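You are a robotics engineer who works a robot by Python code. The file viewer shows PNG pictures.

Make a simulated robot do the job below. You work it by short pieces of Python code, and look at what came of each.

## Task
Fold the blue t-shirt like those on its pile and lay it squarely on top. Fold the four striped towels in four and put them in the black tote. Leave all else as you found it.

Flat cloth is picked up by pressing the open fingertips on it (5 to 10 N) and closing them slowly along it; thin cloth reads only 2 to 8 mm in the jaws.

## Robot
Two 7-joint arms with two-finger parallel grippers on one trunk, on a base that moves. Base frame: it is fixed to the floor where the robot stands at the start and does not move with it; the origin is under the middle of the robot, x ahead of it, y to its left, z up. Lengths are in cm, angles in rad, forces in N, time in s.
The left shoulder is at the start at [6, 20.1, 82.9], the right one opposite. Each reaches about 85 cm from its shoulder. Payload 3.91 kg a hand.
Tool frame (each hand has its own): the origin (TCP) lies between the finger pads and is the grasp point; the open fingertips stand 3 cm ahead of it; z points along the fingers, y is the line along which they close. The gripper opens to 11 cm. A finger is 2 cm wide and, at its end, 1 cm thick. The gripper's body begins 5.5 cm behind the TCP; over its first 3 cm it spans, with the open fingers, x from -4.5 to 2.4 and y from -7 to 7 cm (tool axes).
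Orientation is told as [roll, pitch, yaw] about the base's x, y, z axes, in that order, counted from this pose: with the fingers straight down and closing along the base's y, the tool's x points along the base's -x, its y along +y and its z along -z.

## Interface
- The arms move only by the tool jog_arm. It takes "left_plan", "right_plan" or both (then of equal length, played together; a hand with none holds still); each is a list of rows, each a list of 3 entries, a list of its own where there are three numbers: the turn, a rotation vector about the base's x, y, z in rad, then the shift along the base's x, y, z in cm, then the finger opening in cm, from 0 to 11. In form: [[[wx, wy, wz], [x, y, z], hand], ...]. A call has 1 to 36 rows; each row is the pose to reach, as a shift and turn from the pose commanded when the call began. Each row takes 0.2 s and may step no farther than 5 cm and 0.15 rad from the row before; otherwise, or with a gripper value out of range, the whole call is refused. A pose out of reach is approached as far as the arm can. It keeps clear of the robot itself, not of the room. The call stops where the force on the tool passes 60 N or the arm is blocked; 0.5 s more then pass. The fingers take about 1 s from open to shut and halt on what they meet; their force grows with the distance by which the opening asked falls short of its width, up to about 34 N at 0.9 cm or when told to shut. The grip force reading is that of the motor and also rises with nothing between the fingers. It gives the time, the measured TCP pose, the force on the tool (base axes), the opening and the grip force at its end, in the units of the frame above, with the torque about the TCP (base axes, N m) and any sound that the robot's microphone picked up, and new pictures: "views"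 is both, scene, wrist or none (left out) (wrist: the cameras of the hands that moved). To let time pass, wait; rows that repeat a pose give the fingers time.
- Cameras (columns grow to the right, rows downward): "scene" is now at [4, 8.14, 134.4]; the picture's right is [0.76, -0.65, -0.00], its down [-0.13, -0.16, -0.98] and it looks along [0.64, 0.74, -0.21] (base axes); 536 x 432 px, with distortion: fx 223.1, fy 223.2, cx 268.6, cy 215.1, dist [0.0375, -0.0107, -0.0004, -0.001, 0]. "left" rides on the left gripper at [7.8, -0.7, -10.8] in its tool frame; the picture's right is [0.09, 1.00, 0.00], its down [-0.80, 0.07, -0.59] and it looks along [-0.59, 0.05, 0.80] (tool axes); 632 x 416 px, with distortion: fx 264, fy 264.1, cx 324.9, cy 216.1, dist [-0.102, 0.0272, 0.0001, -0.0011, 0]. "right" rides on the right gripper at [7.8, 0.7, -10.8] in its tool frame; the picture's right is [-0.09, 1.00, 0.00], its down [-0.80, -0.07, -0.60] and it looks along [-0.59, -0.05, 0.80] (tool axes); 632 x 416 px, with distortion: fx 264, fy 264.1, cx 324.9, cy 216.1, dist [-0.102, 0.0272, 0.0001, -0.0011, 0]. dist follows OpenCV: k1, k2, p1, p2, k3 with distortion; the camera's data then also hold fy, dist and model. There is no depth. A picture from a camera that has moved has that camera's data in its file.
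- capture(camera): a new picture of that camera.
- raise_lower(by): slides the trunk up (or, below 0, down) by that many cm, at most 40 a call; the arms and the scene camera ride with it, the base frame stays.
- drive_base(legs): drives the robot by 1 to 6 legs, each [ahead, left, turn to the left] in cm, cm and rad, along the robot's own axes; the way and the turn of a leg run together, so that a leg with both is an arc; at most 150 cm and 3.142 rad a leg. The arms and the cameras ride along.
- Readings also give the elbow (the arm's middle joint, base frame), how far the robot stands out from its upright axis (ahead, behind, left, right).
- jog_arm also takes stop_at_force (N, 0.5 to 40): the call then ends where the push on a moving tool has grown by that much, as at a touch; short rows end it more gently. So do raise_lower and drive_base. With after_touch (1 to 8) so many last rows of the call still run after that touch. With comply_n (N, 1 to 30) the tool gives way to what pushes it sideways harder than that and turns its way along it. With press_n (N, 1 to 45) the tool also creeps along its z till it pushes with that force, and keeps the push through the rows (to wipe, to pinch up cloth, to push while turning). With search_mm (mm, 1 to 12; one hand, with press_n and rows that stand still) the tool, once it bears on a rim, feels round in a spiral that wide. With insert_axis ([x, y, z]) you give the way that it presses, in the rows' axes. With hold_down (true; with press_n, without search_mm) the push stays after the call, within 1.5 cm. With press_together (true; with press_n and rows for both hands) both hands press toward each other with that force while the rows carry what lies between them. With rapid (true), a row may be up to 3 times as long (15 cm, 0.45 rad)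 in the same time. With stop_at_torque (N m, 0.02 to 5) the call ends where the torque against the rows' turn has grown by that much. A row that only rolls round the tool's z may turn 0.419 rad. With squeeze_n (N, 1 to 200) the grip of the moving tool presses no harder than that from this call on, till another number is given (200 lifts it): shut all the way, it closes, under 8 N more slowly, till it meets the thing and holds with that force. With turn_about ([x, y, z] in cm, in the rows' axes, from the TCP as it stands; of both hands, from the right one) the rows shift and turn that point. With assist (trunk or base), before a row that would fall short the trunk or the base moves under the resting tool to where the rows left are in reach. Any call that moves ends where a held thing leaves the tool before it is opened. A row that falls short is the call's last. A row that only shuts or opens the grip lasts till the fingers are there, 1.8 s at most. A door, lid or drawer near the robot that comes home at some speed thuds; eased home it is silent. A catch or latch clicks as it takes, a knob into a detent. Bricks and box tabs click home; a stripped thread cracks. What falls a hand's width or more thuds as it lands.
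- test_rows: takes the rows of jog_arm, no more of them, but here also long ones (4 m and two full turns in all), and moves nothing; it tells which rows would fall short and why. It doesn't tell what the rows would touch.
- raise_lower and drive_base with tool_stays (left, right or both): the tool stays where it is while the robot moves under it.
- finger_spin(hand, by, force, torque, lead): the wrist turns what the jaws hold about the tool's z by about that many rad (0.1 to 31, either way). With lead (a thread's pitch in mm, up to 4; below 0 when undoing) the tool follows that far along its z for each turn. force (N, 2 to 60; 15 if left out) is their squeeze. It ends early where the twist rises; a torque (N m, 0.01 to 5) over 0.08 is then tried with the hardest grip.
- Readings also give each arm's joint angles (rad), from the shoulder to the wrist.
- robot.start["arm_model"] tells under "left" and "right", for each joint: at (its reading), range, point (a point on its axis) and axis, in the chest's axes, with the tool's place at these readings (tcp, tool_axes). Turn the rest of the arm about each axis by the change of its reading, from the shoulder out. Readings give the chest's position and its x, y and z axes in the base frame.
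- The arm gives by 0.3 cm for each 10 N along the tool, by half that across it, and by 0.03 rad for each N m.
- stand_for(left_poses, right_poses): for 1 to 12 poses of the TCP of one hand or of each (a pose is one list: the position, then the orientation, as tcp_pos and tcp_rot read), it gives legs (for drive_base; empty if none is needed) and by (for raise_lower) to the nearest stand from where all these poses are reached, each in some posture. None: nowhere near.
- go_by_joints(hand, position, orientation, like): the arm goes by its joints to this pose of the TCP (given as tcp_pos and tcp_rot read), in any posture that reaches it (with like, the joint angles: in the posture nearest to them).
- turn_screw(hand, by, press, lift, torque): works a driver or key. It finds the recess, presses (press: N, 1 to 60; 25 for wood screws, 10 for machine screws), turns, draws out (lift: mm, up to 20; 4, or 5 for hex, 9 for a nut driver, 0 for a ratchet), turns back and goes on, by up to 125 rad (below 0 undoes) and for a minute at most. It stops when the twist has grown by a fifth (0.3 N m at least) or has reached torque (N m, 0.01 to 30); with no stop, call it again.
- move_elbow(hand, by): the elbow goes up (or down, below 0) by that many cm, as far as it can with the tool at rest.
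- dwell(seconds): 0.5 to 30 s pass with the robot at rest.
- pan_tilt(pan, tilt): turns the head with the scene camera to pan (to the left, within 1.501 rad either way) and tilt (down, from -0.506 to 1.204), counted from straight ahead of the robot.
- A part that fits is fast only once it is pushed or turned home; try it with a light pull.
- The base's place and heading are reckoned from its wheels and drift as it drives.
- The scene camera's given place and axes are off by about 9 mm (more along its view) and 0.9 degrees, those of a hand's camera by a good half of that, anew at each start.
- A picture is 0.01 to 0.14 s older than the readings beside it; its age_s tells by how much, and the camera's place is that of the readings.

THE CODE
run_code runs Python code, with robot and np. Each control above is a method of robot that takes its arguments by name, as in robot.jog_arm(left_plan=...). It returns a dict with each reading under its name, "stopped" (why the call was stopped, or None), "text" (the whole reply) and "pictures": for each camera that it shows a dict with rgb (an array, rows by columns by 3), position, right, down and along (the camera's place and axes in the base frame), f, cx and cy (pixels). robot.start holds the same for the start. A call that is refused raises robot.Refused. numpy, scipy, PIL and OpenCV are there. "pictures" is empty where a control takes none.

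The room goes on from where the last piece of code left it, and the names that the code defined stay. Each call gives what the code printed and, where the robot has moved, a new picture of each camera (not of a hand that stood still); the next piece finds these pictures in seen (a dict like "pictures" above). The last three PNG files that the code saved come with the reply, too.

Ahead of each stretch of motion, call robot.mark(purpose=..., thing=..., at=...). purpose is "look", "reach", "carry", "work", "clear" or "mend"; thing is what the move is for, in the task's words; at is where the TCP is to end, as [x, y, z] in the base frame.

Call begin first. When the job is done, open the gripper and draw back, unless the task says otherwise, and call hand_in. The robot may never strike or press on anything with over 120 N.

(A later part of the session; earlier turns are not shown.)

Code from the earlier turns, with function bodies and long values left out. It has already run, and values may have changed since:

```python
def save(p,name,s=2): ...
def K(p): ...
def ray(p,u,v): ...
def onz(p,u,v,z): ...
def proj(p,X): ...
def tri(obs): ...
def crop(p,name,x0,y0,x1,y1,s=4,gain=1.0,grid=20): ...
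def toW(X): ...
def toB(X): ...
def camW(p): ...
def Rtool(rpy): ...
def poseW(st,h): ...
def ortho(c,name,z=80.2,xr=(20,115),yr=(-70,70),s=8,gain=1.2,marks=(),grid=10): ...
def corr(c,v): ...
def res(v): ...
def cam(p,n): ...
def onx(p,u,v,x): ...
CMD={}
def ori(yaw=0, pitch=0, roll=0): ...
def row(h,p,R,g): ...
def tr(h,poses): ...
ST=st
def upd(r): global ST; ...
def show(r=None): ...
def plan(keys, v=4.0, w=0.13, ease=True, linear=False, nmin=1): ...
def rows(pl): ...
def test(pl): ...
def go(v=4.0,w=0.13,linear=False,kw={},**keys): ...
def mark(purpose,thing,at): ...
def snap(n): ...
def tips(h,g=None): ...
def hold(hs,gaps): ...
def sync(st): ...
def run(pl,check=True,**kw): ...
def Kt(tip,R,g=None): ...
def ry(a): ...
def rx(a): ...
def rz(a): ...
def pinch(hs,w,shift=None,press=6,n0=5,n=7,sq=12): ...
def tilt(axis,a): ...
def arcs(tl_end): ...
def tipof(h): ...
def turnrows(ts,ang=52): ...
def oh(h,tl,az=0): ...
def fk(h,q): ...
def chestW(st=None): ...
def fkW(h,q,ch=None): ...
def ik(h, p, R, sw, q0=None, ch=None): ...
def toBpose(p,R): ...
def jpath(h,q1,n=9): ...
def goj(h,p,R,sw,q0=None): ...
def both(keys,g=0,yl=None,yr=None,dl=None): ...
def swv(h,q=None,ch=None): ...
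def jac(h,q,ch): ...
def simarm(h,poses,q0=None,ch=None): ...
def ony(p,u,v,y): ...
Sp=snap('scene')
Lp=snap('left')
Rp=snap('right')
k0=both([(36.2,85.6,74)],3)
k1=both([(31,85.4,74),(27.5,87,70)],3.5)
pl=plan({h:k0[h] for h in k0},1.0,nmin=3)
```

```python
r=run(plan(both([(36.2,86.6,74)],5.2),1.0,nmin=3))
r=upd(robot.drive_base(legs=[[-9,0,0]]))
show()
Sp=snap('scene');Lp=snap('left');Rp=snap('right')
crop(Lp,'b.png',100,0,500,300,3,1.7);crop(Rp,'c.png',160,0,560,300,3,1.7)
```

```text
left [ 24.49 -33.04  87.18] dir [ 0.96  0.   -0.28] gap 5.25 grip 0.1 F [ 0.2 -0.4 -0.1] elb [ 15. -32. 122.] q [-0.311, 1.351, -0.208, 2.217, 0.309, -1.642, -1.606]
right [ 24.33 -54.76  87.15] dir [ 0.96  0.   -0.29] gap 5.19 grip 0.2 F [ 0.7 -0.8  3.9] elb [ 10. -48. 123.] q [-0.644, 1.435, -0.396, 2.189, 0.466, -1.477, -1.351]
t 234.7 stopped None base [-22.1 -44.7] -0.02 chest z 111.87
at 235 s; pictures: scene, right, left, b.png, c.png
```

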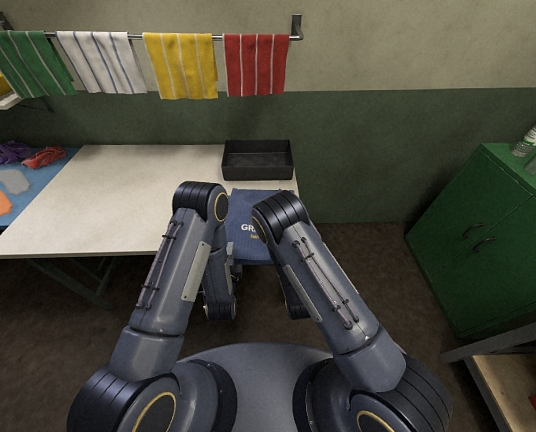

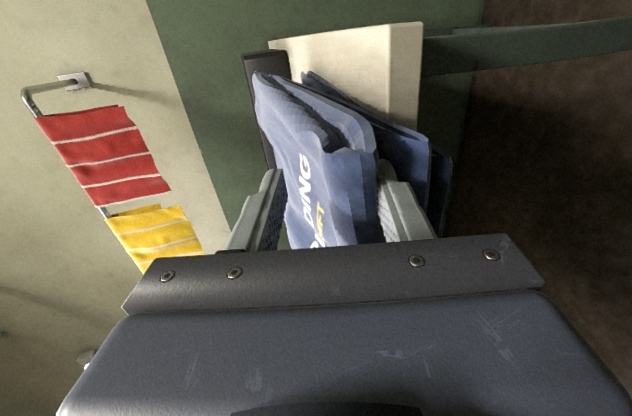

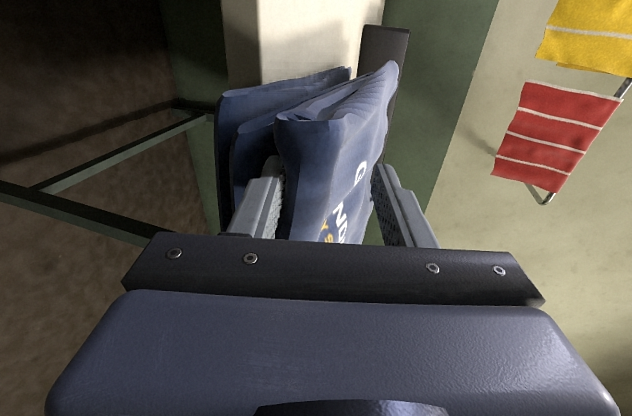

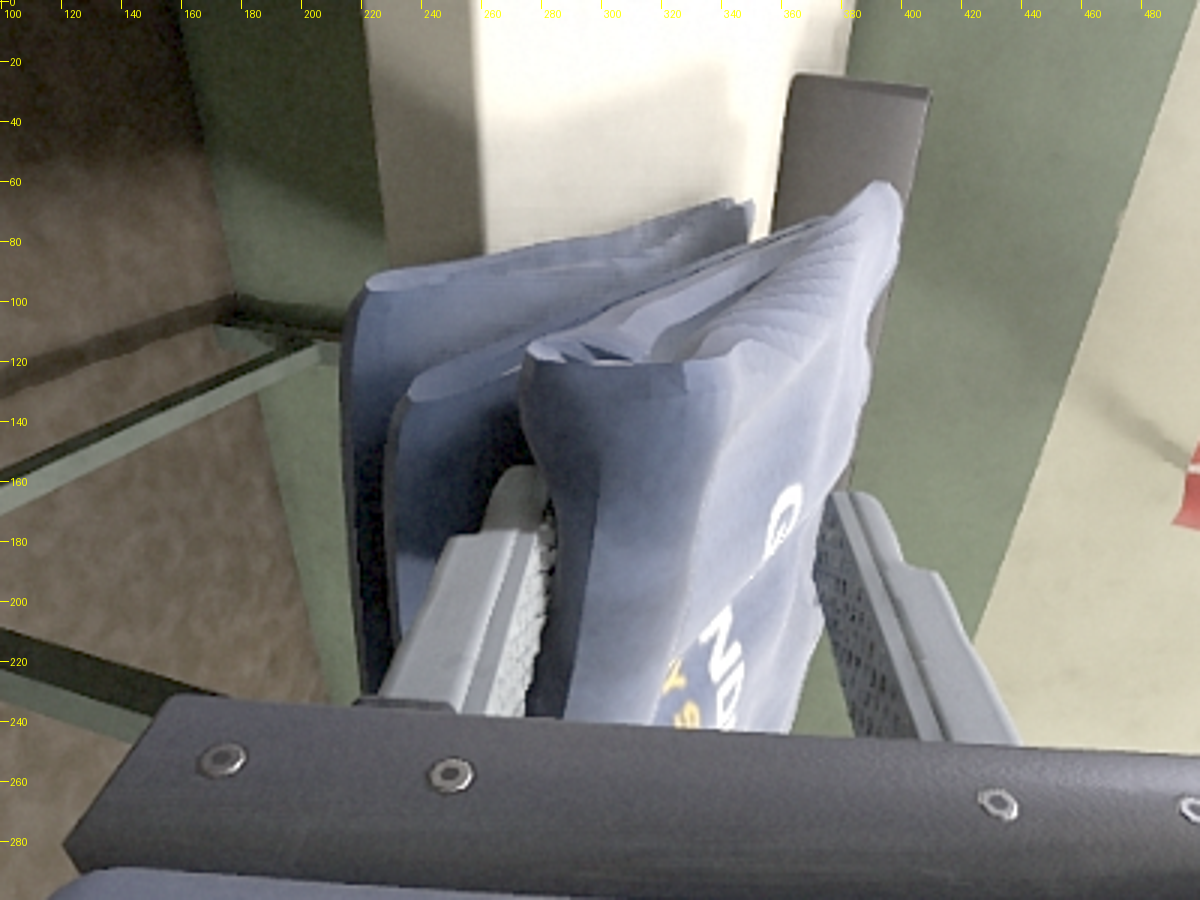

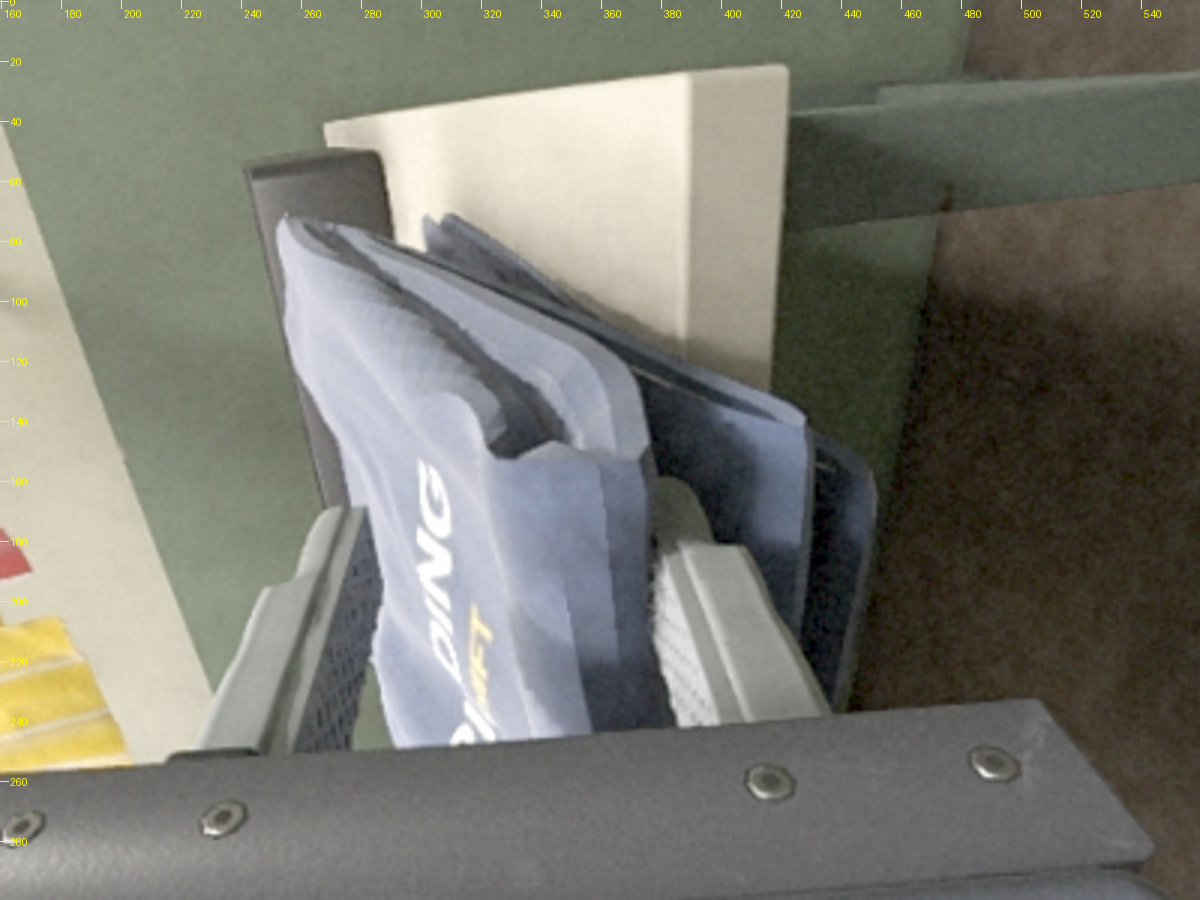

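```python
print(ST['text'])
_=ortho(Sp,'a.png',84.5,(15,80),(-75,-10),14,grid=5)
print('L pile corners now',onz(Lp,222,97,80.8),onz(Lp,235,131,82.5),'edge',onz(Lp,260,60,80))
print('R pile corners now',onz(Rp,428,138,82.5),onz(Rp,450,158,80.8),'edge',onz(Rp,389,90,80))
crop(Sp,'b.png',200,160,330,285,8,1.4)
```

```text
time: 234.7
left_tcp_pos: [-3.03, 60.77, 87.18]
left_tcp_rot: [1.286, 0.003, -1.204]
left_force: [0.3, -0.3, -0.1]
left_wrist_torque: [-0.03, 0.02, 0.05]
left_finger_gap: 5.25
left_grip_force: 0.1
left_joint angles: [-0.311, 1.351, -0.208, 2.217, 0.309, -1.642, -1.606]
left_elbow: [-11.9, 58.4, 122.3]
right_tcp_pos: [4.57, 40.42, 87.15]
right_tcp_rot: [-1.274, 0.0, 1.936]
right_force: [0.9, -0.5, 3.9]
right_wrist_torque: [0.0, -0.04, 0.05]
right_finger_gap: 5.19
right_grip_force: 0.2
right_joint angles: [-0.644, 1.435, -0.396, 2.189, 0.466, -1.477, -1.351]
right_elbow: [-10.8, 41.8, 123.1]
trunk travel left (down, up): [-56.3, 2.7]
robot x, y, heading: [-42.35, 33.22, 0.345]
stands out: [51.0, 29.0, 29.0, 30.0]
chest position: [-42.3, 33.41, 111.87]
chest axes: [[0.9407, 0.3393, -0.0026], [-0.3393, 0.9407, -0.0002], [0.0024, 0.0011, 1.0]]
head pan, tilt: [-0.002, 0.852]
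stops so far: 1
L pile corners now [ 25.58899821 -29.07461953  80.8       ] [ 23.91507473 -30.08208664  82.5       ] edge [ 31.29778393 -27.86426782  80.        ]
R pile corners now [ 23.48511806 -57.72024916  82.5       ] [ 23.71799575 -56.29151001  80.8       ] edge [ 32.02537429 -58.21480964  80.        ]
at 235 s; pictures: a.png, b.png
```

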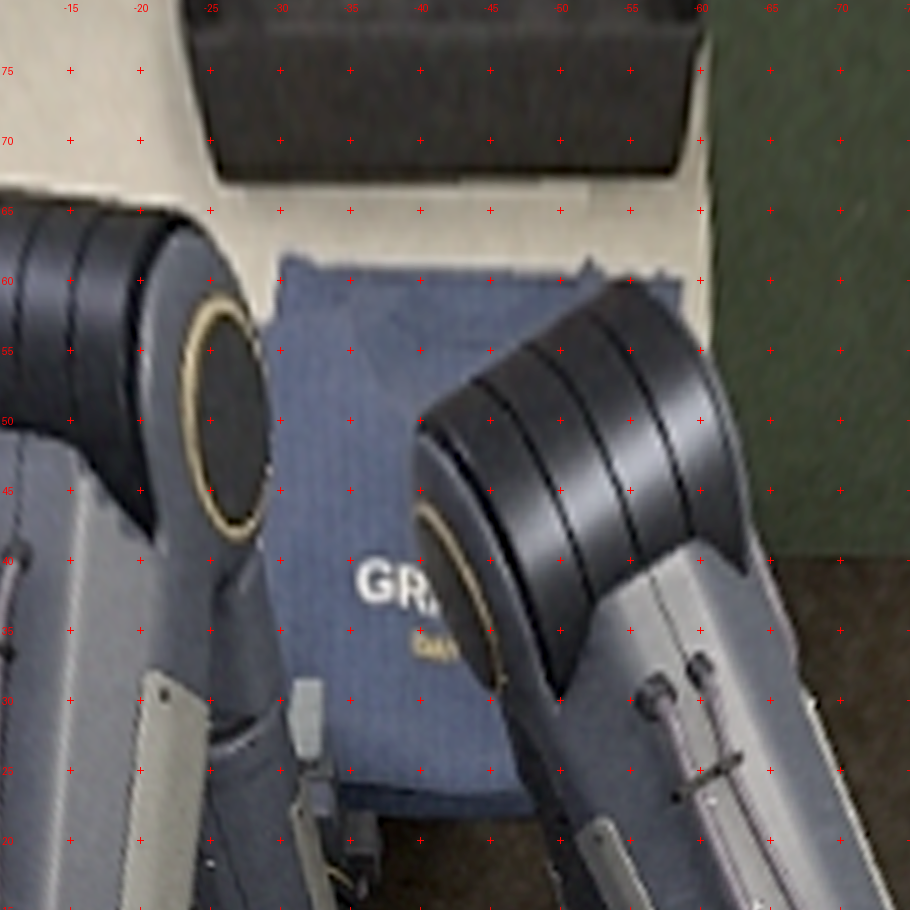

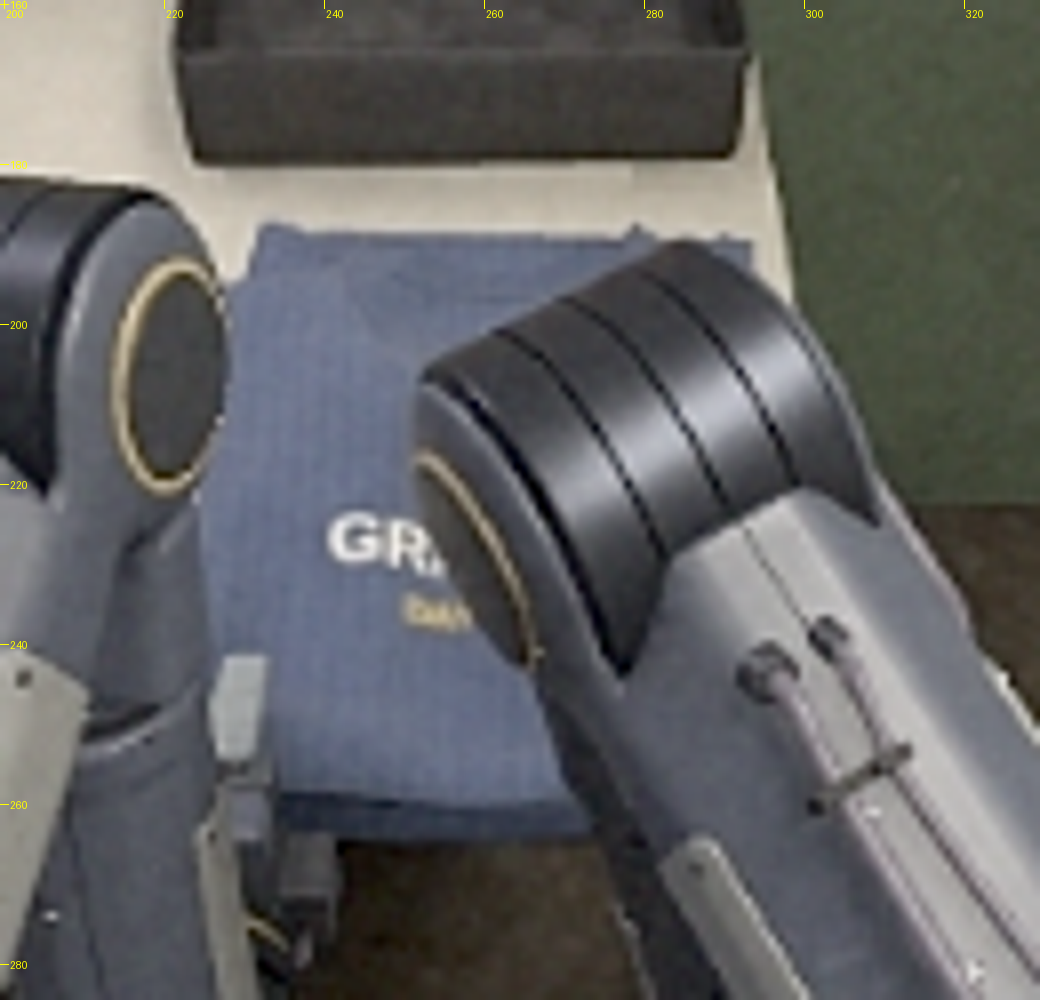

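```python
show()
print(CMD)
from PIL import Image
cs=snap('scene'); cl=snap('left'); cr=snap('right')
print(cs.keys())
Image.fromarray(cs['rgb']).resize((1072,864),Image.LANCZOS).save('s.png')
Image.fromarray(cl['rgb']).resize((1264,832),Image.LANCZOS).save('l.png')
Image.fromarray(cr['rgb']).resize((1264,832),Image.LANCZOS).save('r.png')
```

```text
left [ 24.49 -33.04  87.18] dir [ 0.96  0.   -0.28] gap 5.25 grip 0.1 F [ 0.2 -0.4 -0.1] elb [ 15. -32. 122.] q [-0.311, 1.351, -0.208, 2.217, 0.309, -1.642, -1.606]
right [ 24.33 -54.76  87.15] dir [ 0.96  0.   -0.29] gap 5.19 grip 0.2 F [ 0.7 -0.8  3.9] elb [ 10. -48. 123.] q [-0.644, 1.435, -0.396, 2.189, 0.466, -1.477, -1.351]
t 234.7 stopped None base [-22.1 -44.7] -0.02 chest z 111.87
{'left': [array([ 24.49035241, -33.03824964,  87.18      ]), array([[-0.00179632,  0.28096671,  0.95971583],
       [ 0.99999389, -0.00237445,  0.00256685],
       [ 0.003     ,  0.95971458, -0.28096072]]), 5.2], 'right': [array([ 24.32577485, -54.76048281,  87.15      ]), array([[ 2.03673204e-04, -2.92458103e-01,  9.56278315e-01],
       [-9.99999979e-01, -5.95658801e-05,  1.94768272e-04],
       [ 0.00000000e+00, -9.56278335e-01, -2.92458109e-01]]), 5.2]}
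dict_keys(['position', 'right', 'down', 'along', 'f', 'cx', 'cy', 'fy', 'dist', 'model', 'age_s', 'rgb'])
at 235 s; pictures: s.png, l.png, r.png
```

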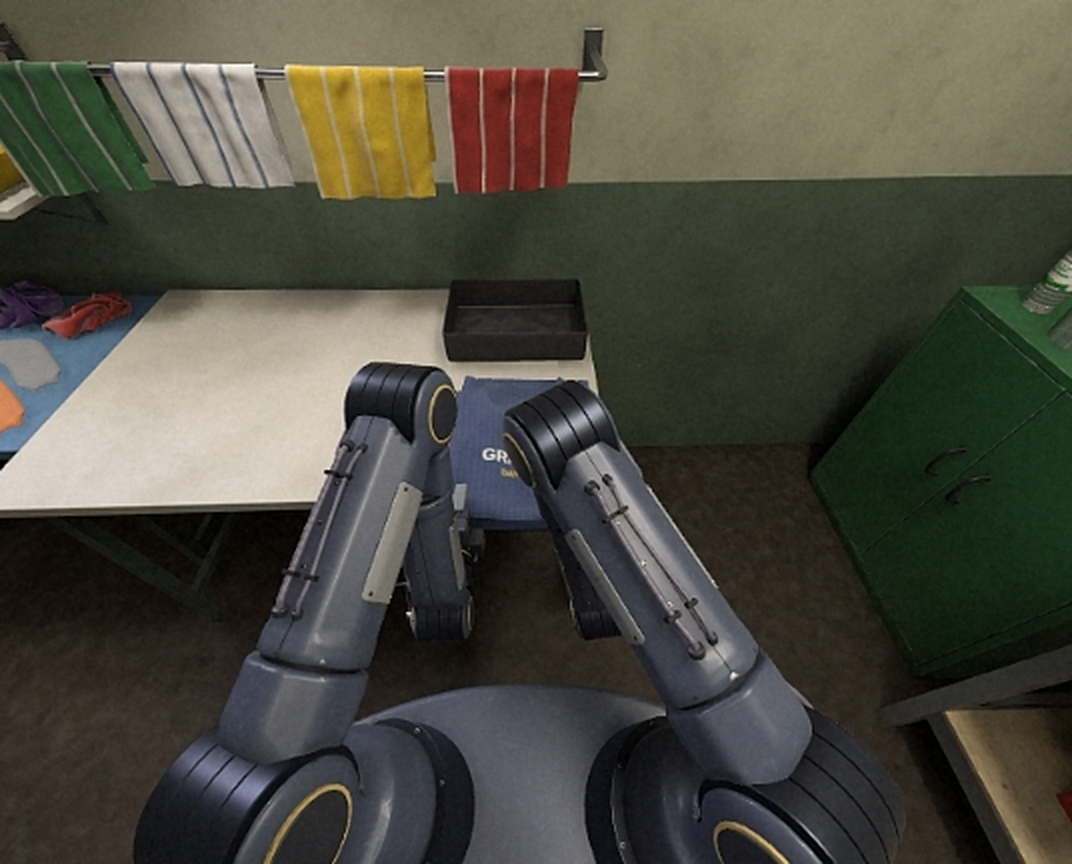

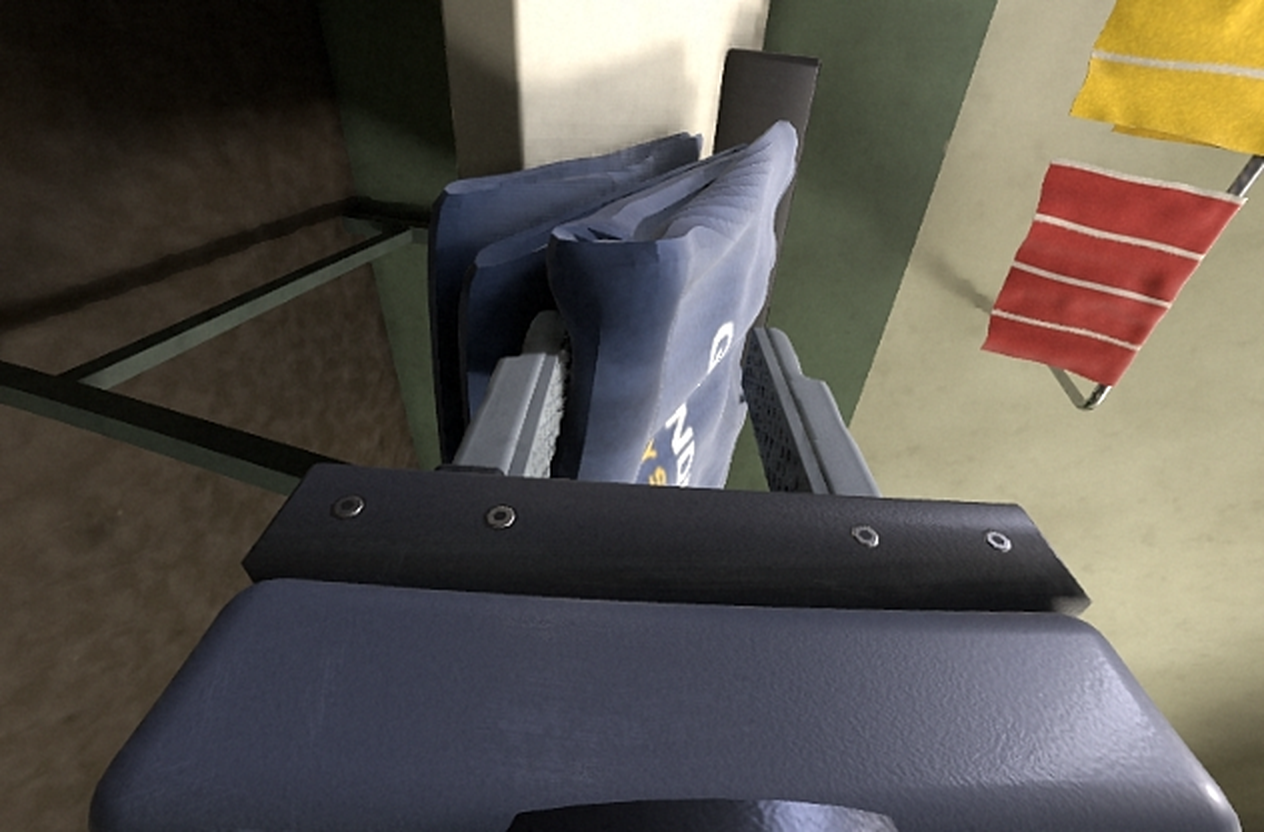

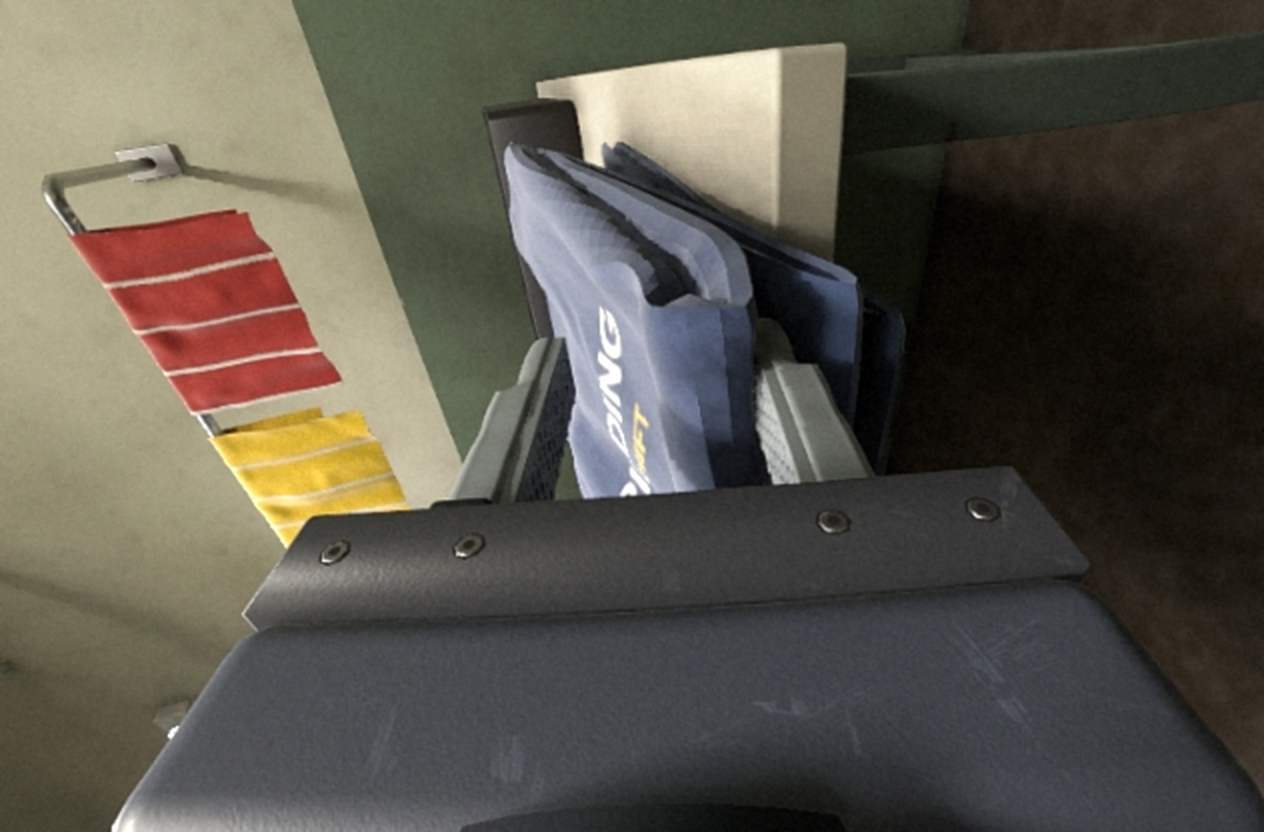

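```python
mark('mend','pile of t-shirts',[33.8,-44,87.1])
p,R,g=CMD['left']
r=run({'left':[(p+np.array([0,0,-0.06*i]),R,g) for i in range(1,9)]},check=False,stop_at_force=2.0)
show()
```

```text
STOPPED stopped in row 4 (left hand): the force on the tool changed by as much as was asked; the commanded pose now lies on the row's line, as far along as the tool got
left [ 24.33 -33.02  87.26] dir [ 0.96  0.   -0.28] gap 5.22 grip 0.0 F [ 0.9 -0.7  2. ] elb [ 15. -32. 122.] q [-0.311, 1.351, -0.209, 2.22, 0.307, -1.649, -1.604]
right [ 24.24 -54.74  87.36] dir [ 0.96  0.   -0.29] gap 5.22 grip 0.2 F [ 0.9 -0.8  2.3] elb [ 10. -48. 123.] q [-0.648, 1.431, -0.396, 2.19, 0.469, -1.478, -1.353]
t 236.6 stopped stopped in row 4 (left hand): the force on the tool changed by as much as was asked; the commanded pose now lies on the row's line, as far along as the tool got base [-22.1 -44.7] -0.02 chest z 111.88
at 237 s; pictures: scene
```

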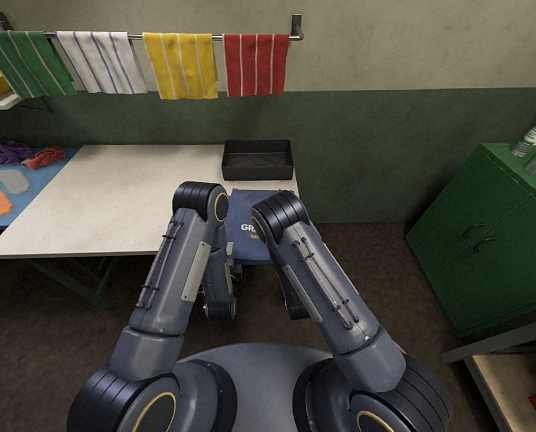

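```python
c0l=snap('left');c0r=snap('right')
print(CMD['left'][0],CMD['right'][0])
d=np.array([4.5,0,-0.1])
r=go(left=[(CMD['left'][0]+d,None,None)],right=[(CMD['right'][0]+d,None,None)],v=0.9,kw=dict(stop_at_force=15))
show()
cl=snap('left');cr=snap('right')
Image.fromarray(np.vstack([np.hstack([c0l['rgb'],c0r['rgb']]),np.hstack([cl['rgb'],cr['rgb']])])).save('a.png')
```

```text
[ 24.32661463 -33.0185027   87.26      ] [ 24.23813422 -54.73769862  87.36      ]
STOPPED stopped in row 7 (right hand): the force on the tool changed by as much as was asked; the commanded pose now lies on the row's line, as far along as the tool got
left [ 28.91 -33.06  87.7 ] dir [ 0.96  0.   -0.26] gap 5.16 grip 0.1 F [-2.4 -0.4  6. ] elb [ 15. -31. 124.] q [-0.307, 1.302, -0.244, 2.103, 0.274, -1.503, -1.627]
right [ 28.75 -54.78  87.85] dir [ 0.96 -0.   -0.27] gap 5.16 grip 0.1 F [-2.2 -1.1  7.1] elb [ 11. -49. 124.] q [-0.625, 1.396, -0.45, 2.077, 0.417, -1.358, -1.386]
t 239.4 stopped stopped in row 7 (right hand): the force on the tool changed by as much as was asked; the commanded pose now lies on the row's line, as far along as the tool got base [-22.1 -44.7] -0.02 chest z 111.86
at 239 s; pictures: scene, right, left, a.png
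```

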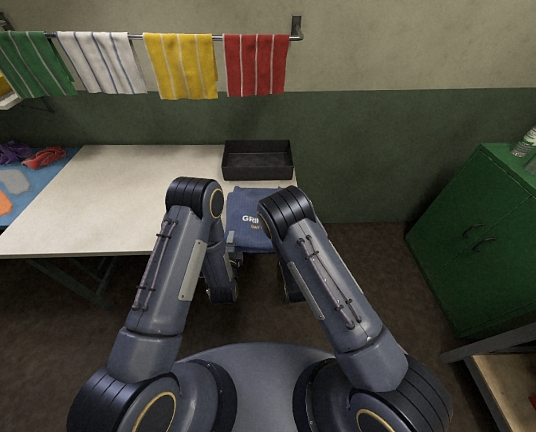

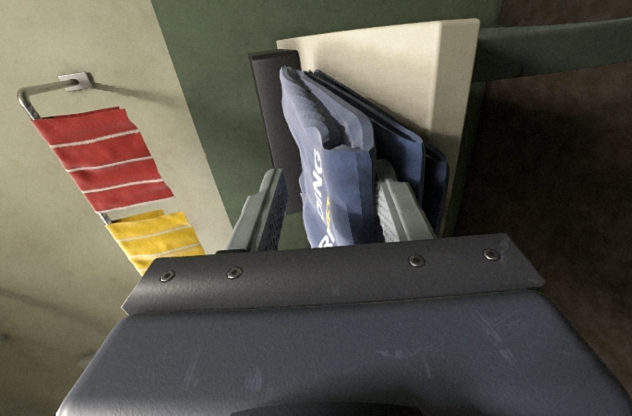

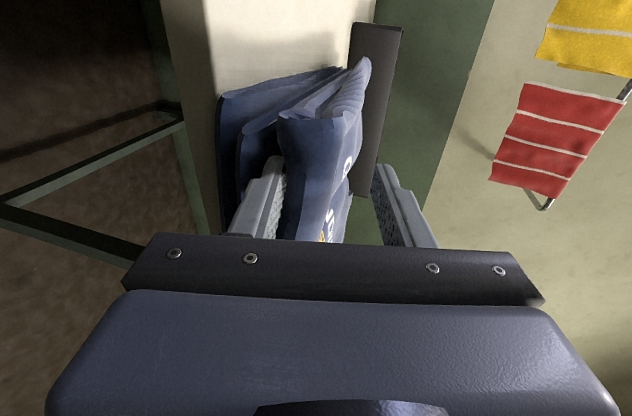

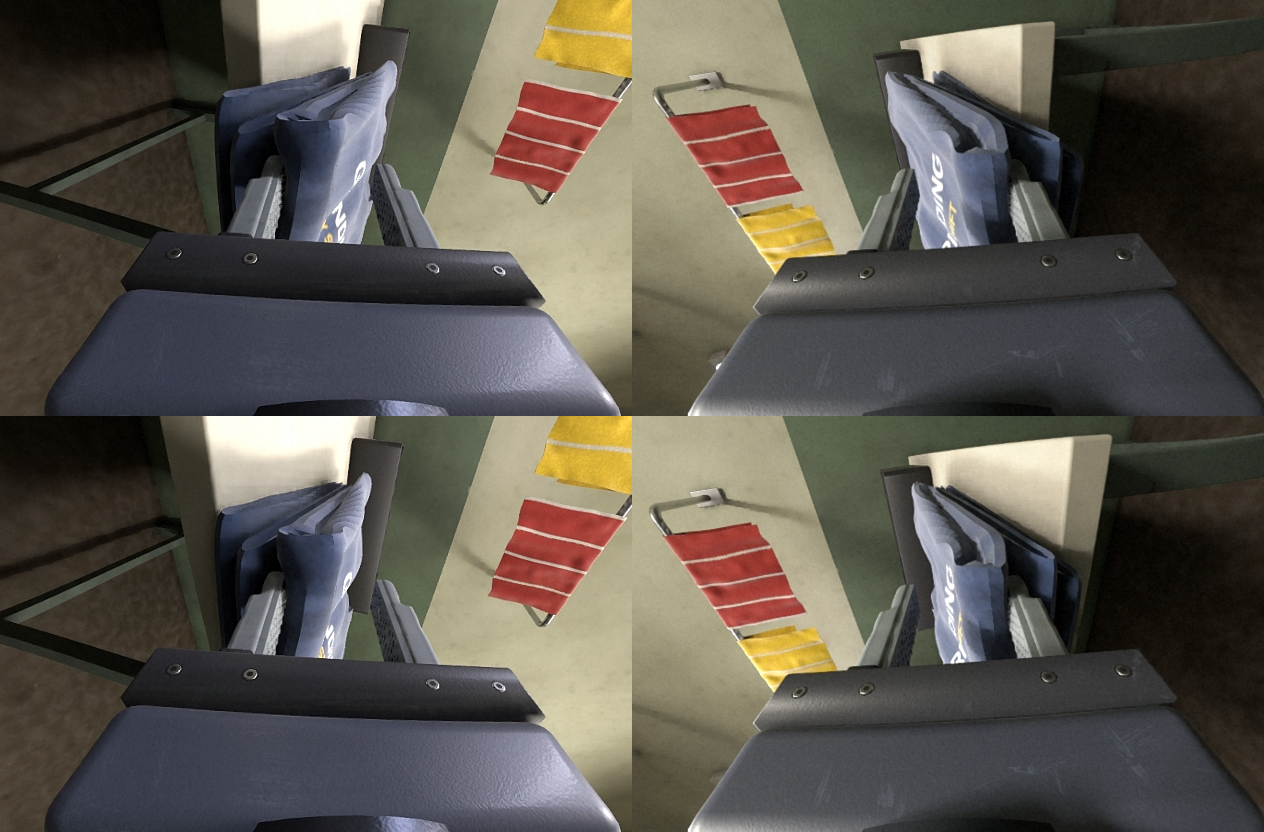

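```python
d=np.array([4.6,0,0.04])
r=go(left=[(CMD['left'][0]+d,None,None)],right=[(CMD['right'][0]+d,None,None)],v=0.9,kw=dict(stop_at_force=15))
show()
c1l=cl;c1r=cr
cl=snap('left');cr=snap('right');cs=snap('scene')
Image.fromarray(np.vstack([np.hstack([c1l['rgb'],c1r['rgb']]),np.hstack([cl['rgb'],cr['rgb']])])).save('a.png')
ortho(cs,'o.png',z=83.5,xr=(20,85),yr=(-70,-15),s=14)
```

```text
left [ 33.4  -33.04  87.71] dir [ 0.96 -0.   -0.26] gap 5.19 grip 0.2 F [-3.5  0.1  5.5] elb [ 15. -31. 124.] q [-0.297, 1.279, -0.271, 1.974, 0.25, -1.351, -1.648]
right [ 33.23 -54.76  87.87] dir [ 0.96 -0.   -0.27] gap 5.16 grip 0.1 F [-2.6 -1.2  6.6] elb [ 11. -50. 124.] q [-0.593, 1.379, -0.489, 1.946, 0.375, -1.223, -1.414]
t 241.8 stopped None base [-22.1 -44.7] -0.02 chest z 111.89
at 242 s; pictures: scene, right, left, a.png, o.png
```

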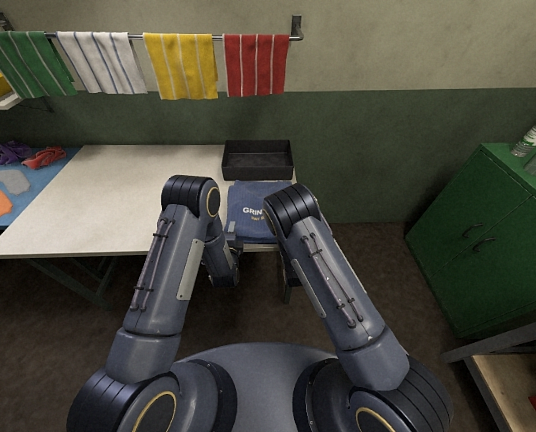

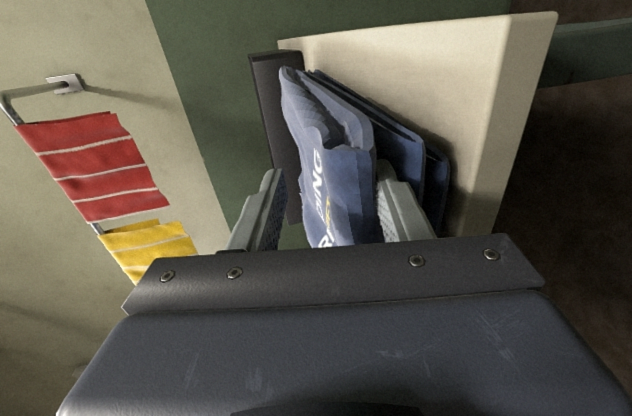

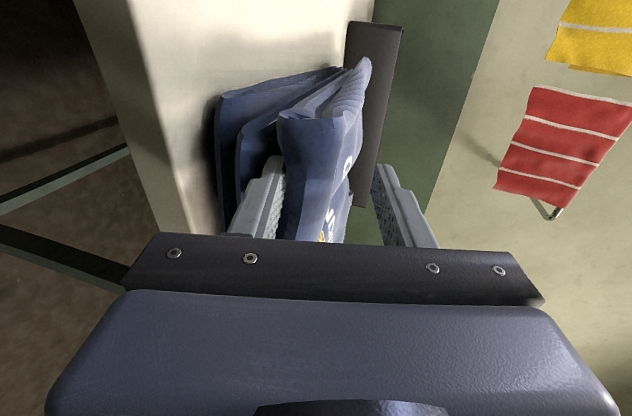

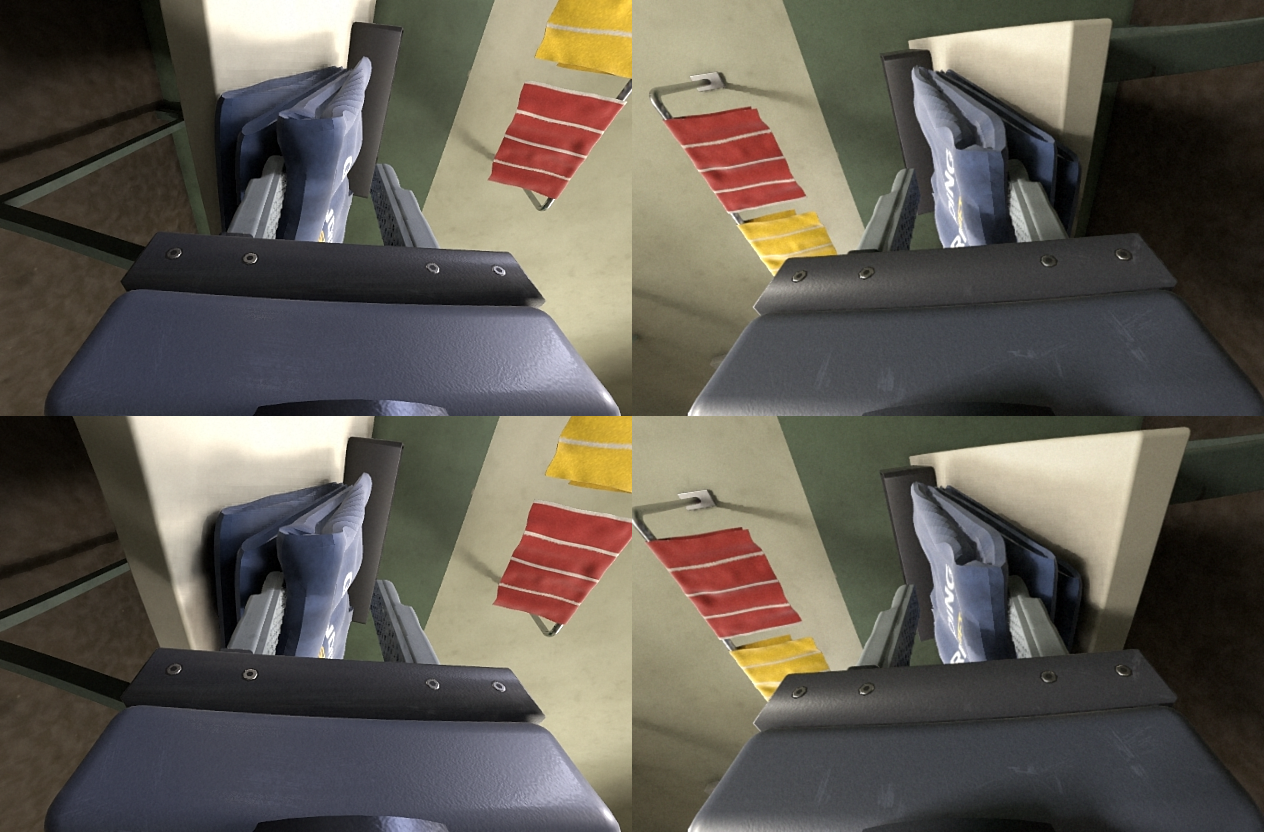

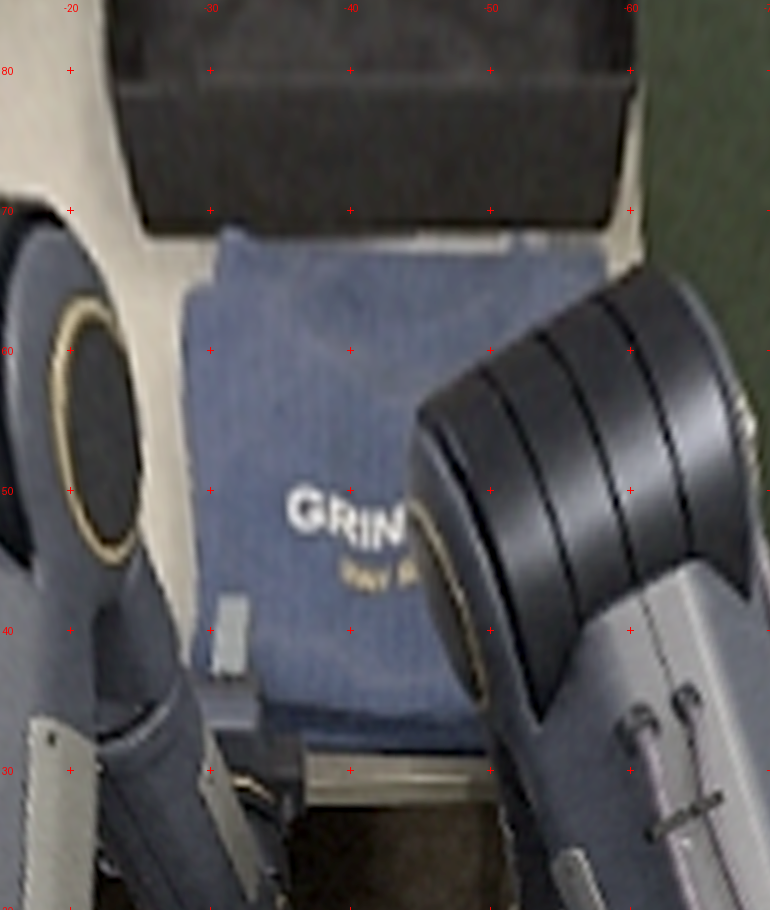

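```python
mark('clear','blue t-shirt',[26,-44,89])
d=np.array([-0.05,0,0.55])
r=go(left=[(CMD['left'][0]+d+[0,0,0.1],None,None)],right=[(CMD['right'][0]+d,None,None)],v=0.5)
show()
Fz=[r[h+'_force'][2] for h in('left','right')]
if max(Fz)<1.3:
    d=np.array([-6.5,0,0.4])
    r=go(left=[(CMD['left'][0]+d,None,5.6)],right=[(CMD['right'][0]+d,None,5.6)],v=1.5)
    show()
cl=snap('left');cr=snap('right');cs=snap('scene')
Image.fromarray(np.hstack([cl['rgb'],cr['rgb']])).save('a.png')
ortho(cs,'o.png',z=84.5,xr=(20,85),yr=(-70,-15),s=14);
```

```text
left [ 33.54 -33.04  88.19] dir [ 0.96  0.   -0.27] gap 5.25 grip 0.0 F [ 0.1 -0.5 -0.3] elb [ 15. -31. 125.] q [-0.304, 1.262, -0.272, 1.984, 0.253, -1.342, -1.651]
right [ 33.38 -54.8   88.27] dir [ 0.96 -0.   -0.28] gap 5.25 grip 0.0 F [ 0.3 -0.6  0.2] elb [ 11. -50. 125.] q [-0.599, 1.365, -0.492, 1.955, 0.372, -1.218, -1.414]
t 242.9 stopped None base [-22.1 -44.7] -0.02 chest z 111.88
left [ 27.02 -33.05  88.66] dir [ 0.96  0.   -0.27] gap 5.54 grip 0.0 F [ 0.6 -0.4  0. ] elb [ 15. -32. 124.] q [-0.326, 1.285, -0.234, 2.178, 0.293, -1.548, -1.62]
right [ 26.78 -54.84  88.68] dir [ 0.96  0.   -0.28] gap 5.54 grip 0.2 F [ 0.2 -0.3  0.7] elb [ 10. -49. 125.] q [-0.654, 1.382, -0.443, 2.152, 0.436, -1.398, -1.365]
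t 244.6 stopped None base [-22.1 -44.7] -0.02 chest z 111.92
at 245 s; pictures: scene, right, left, a.png, o.png
```

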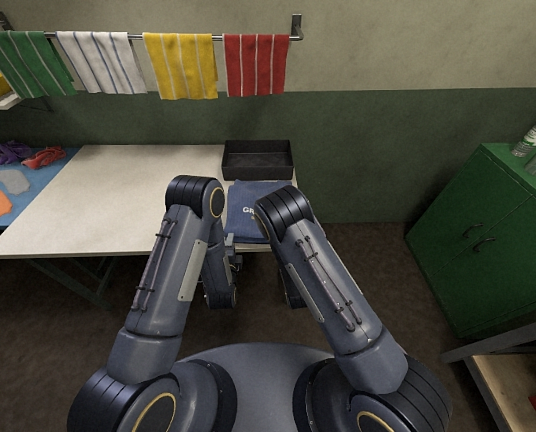

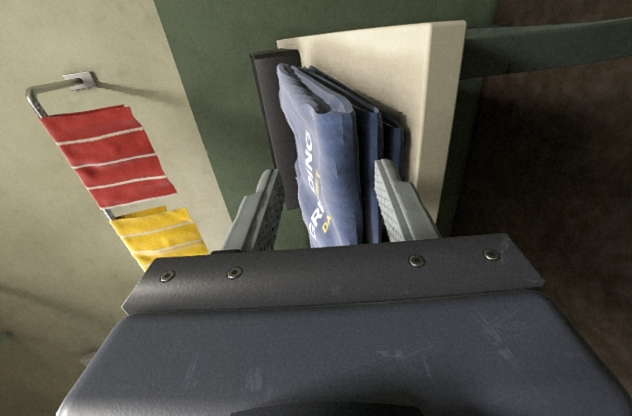

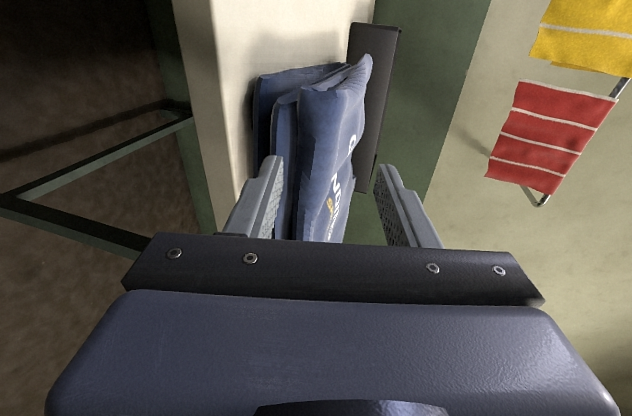

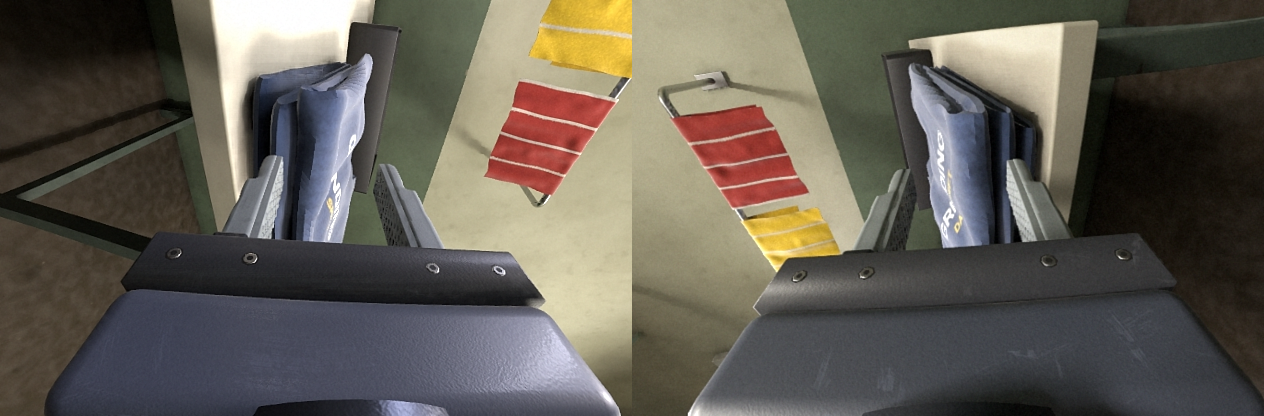

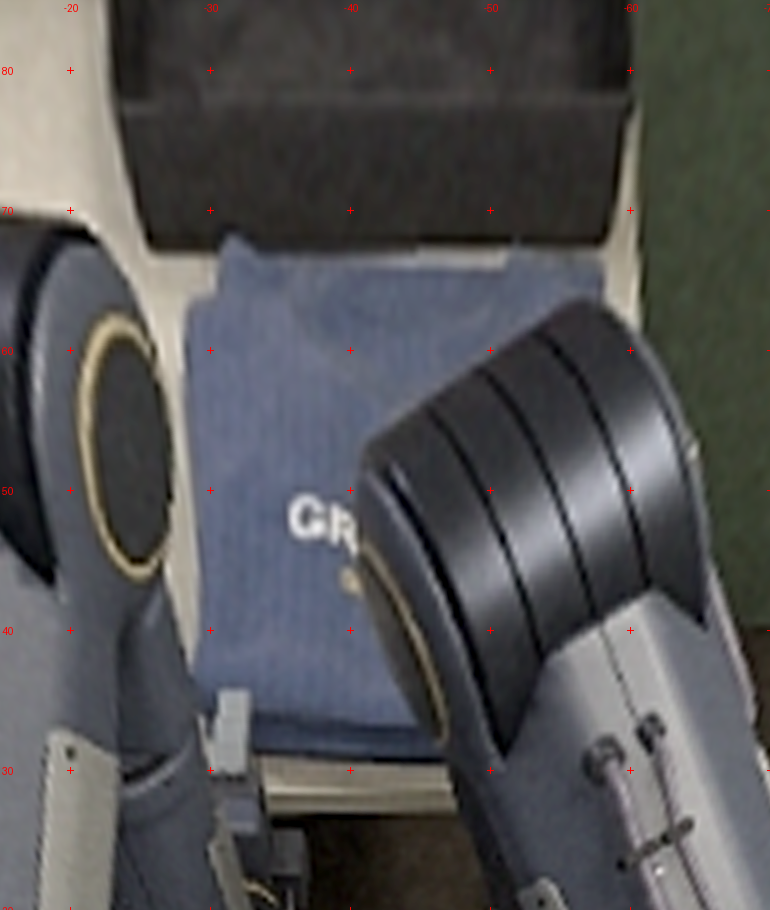

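```python
crop(cs,'a.png',130,15,310,115,6)
crop(cl,'b.png',470,0,632,220,5)
crop(cr,'c.png',10,60,230,290,5)
```

```text
at 245 s; pictures: a.png, b.png, c.png
```

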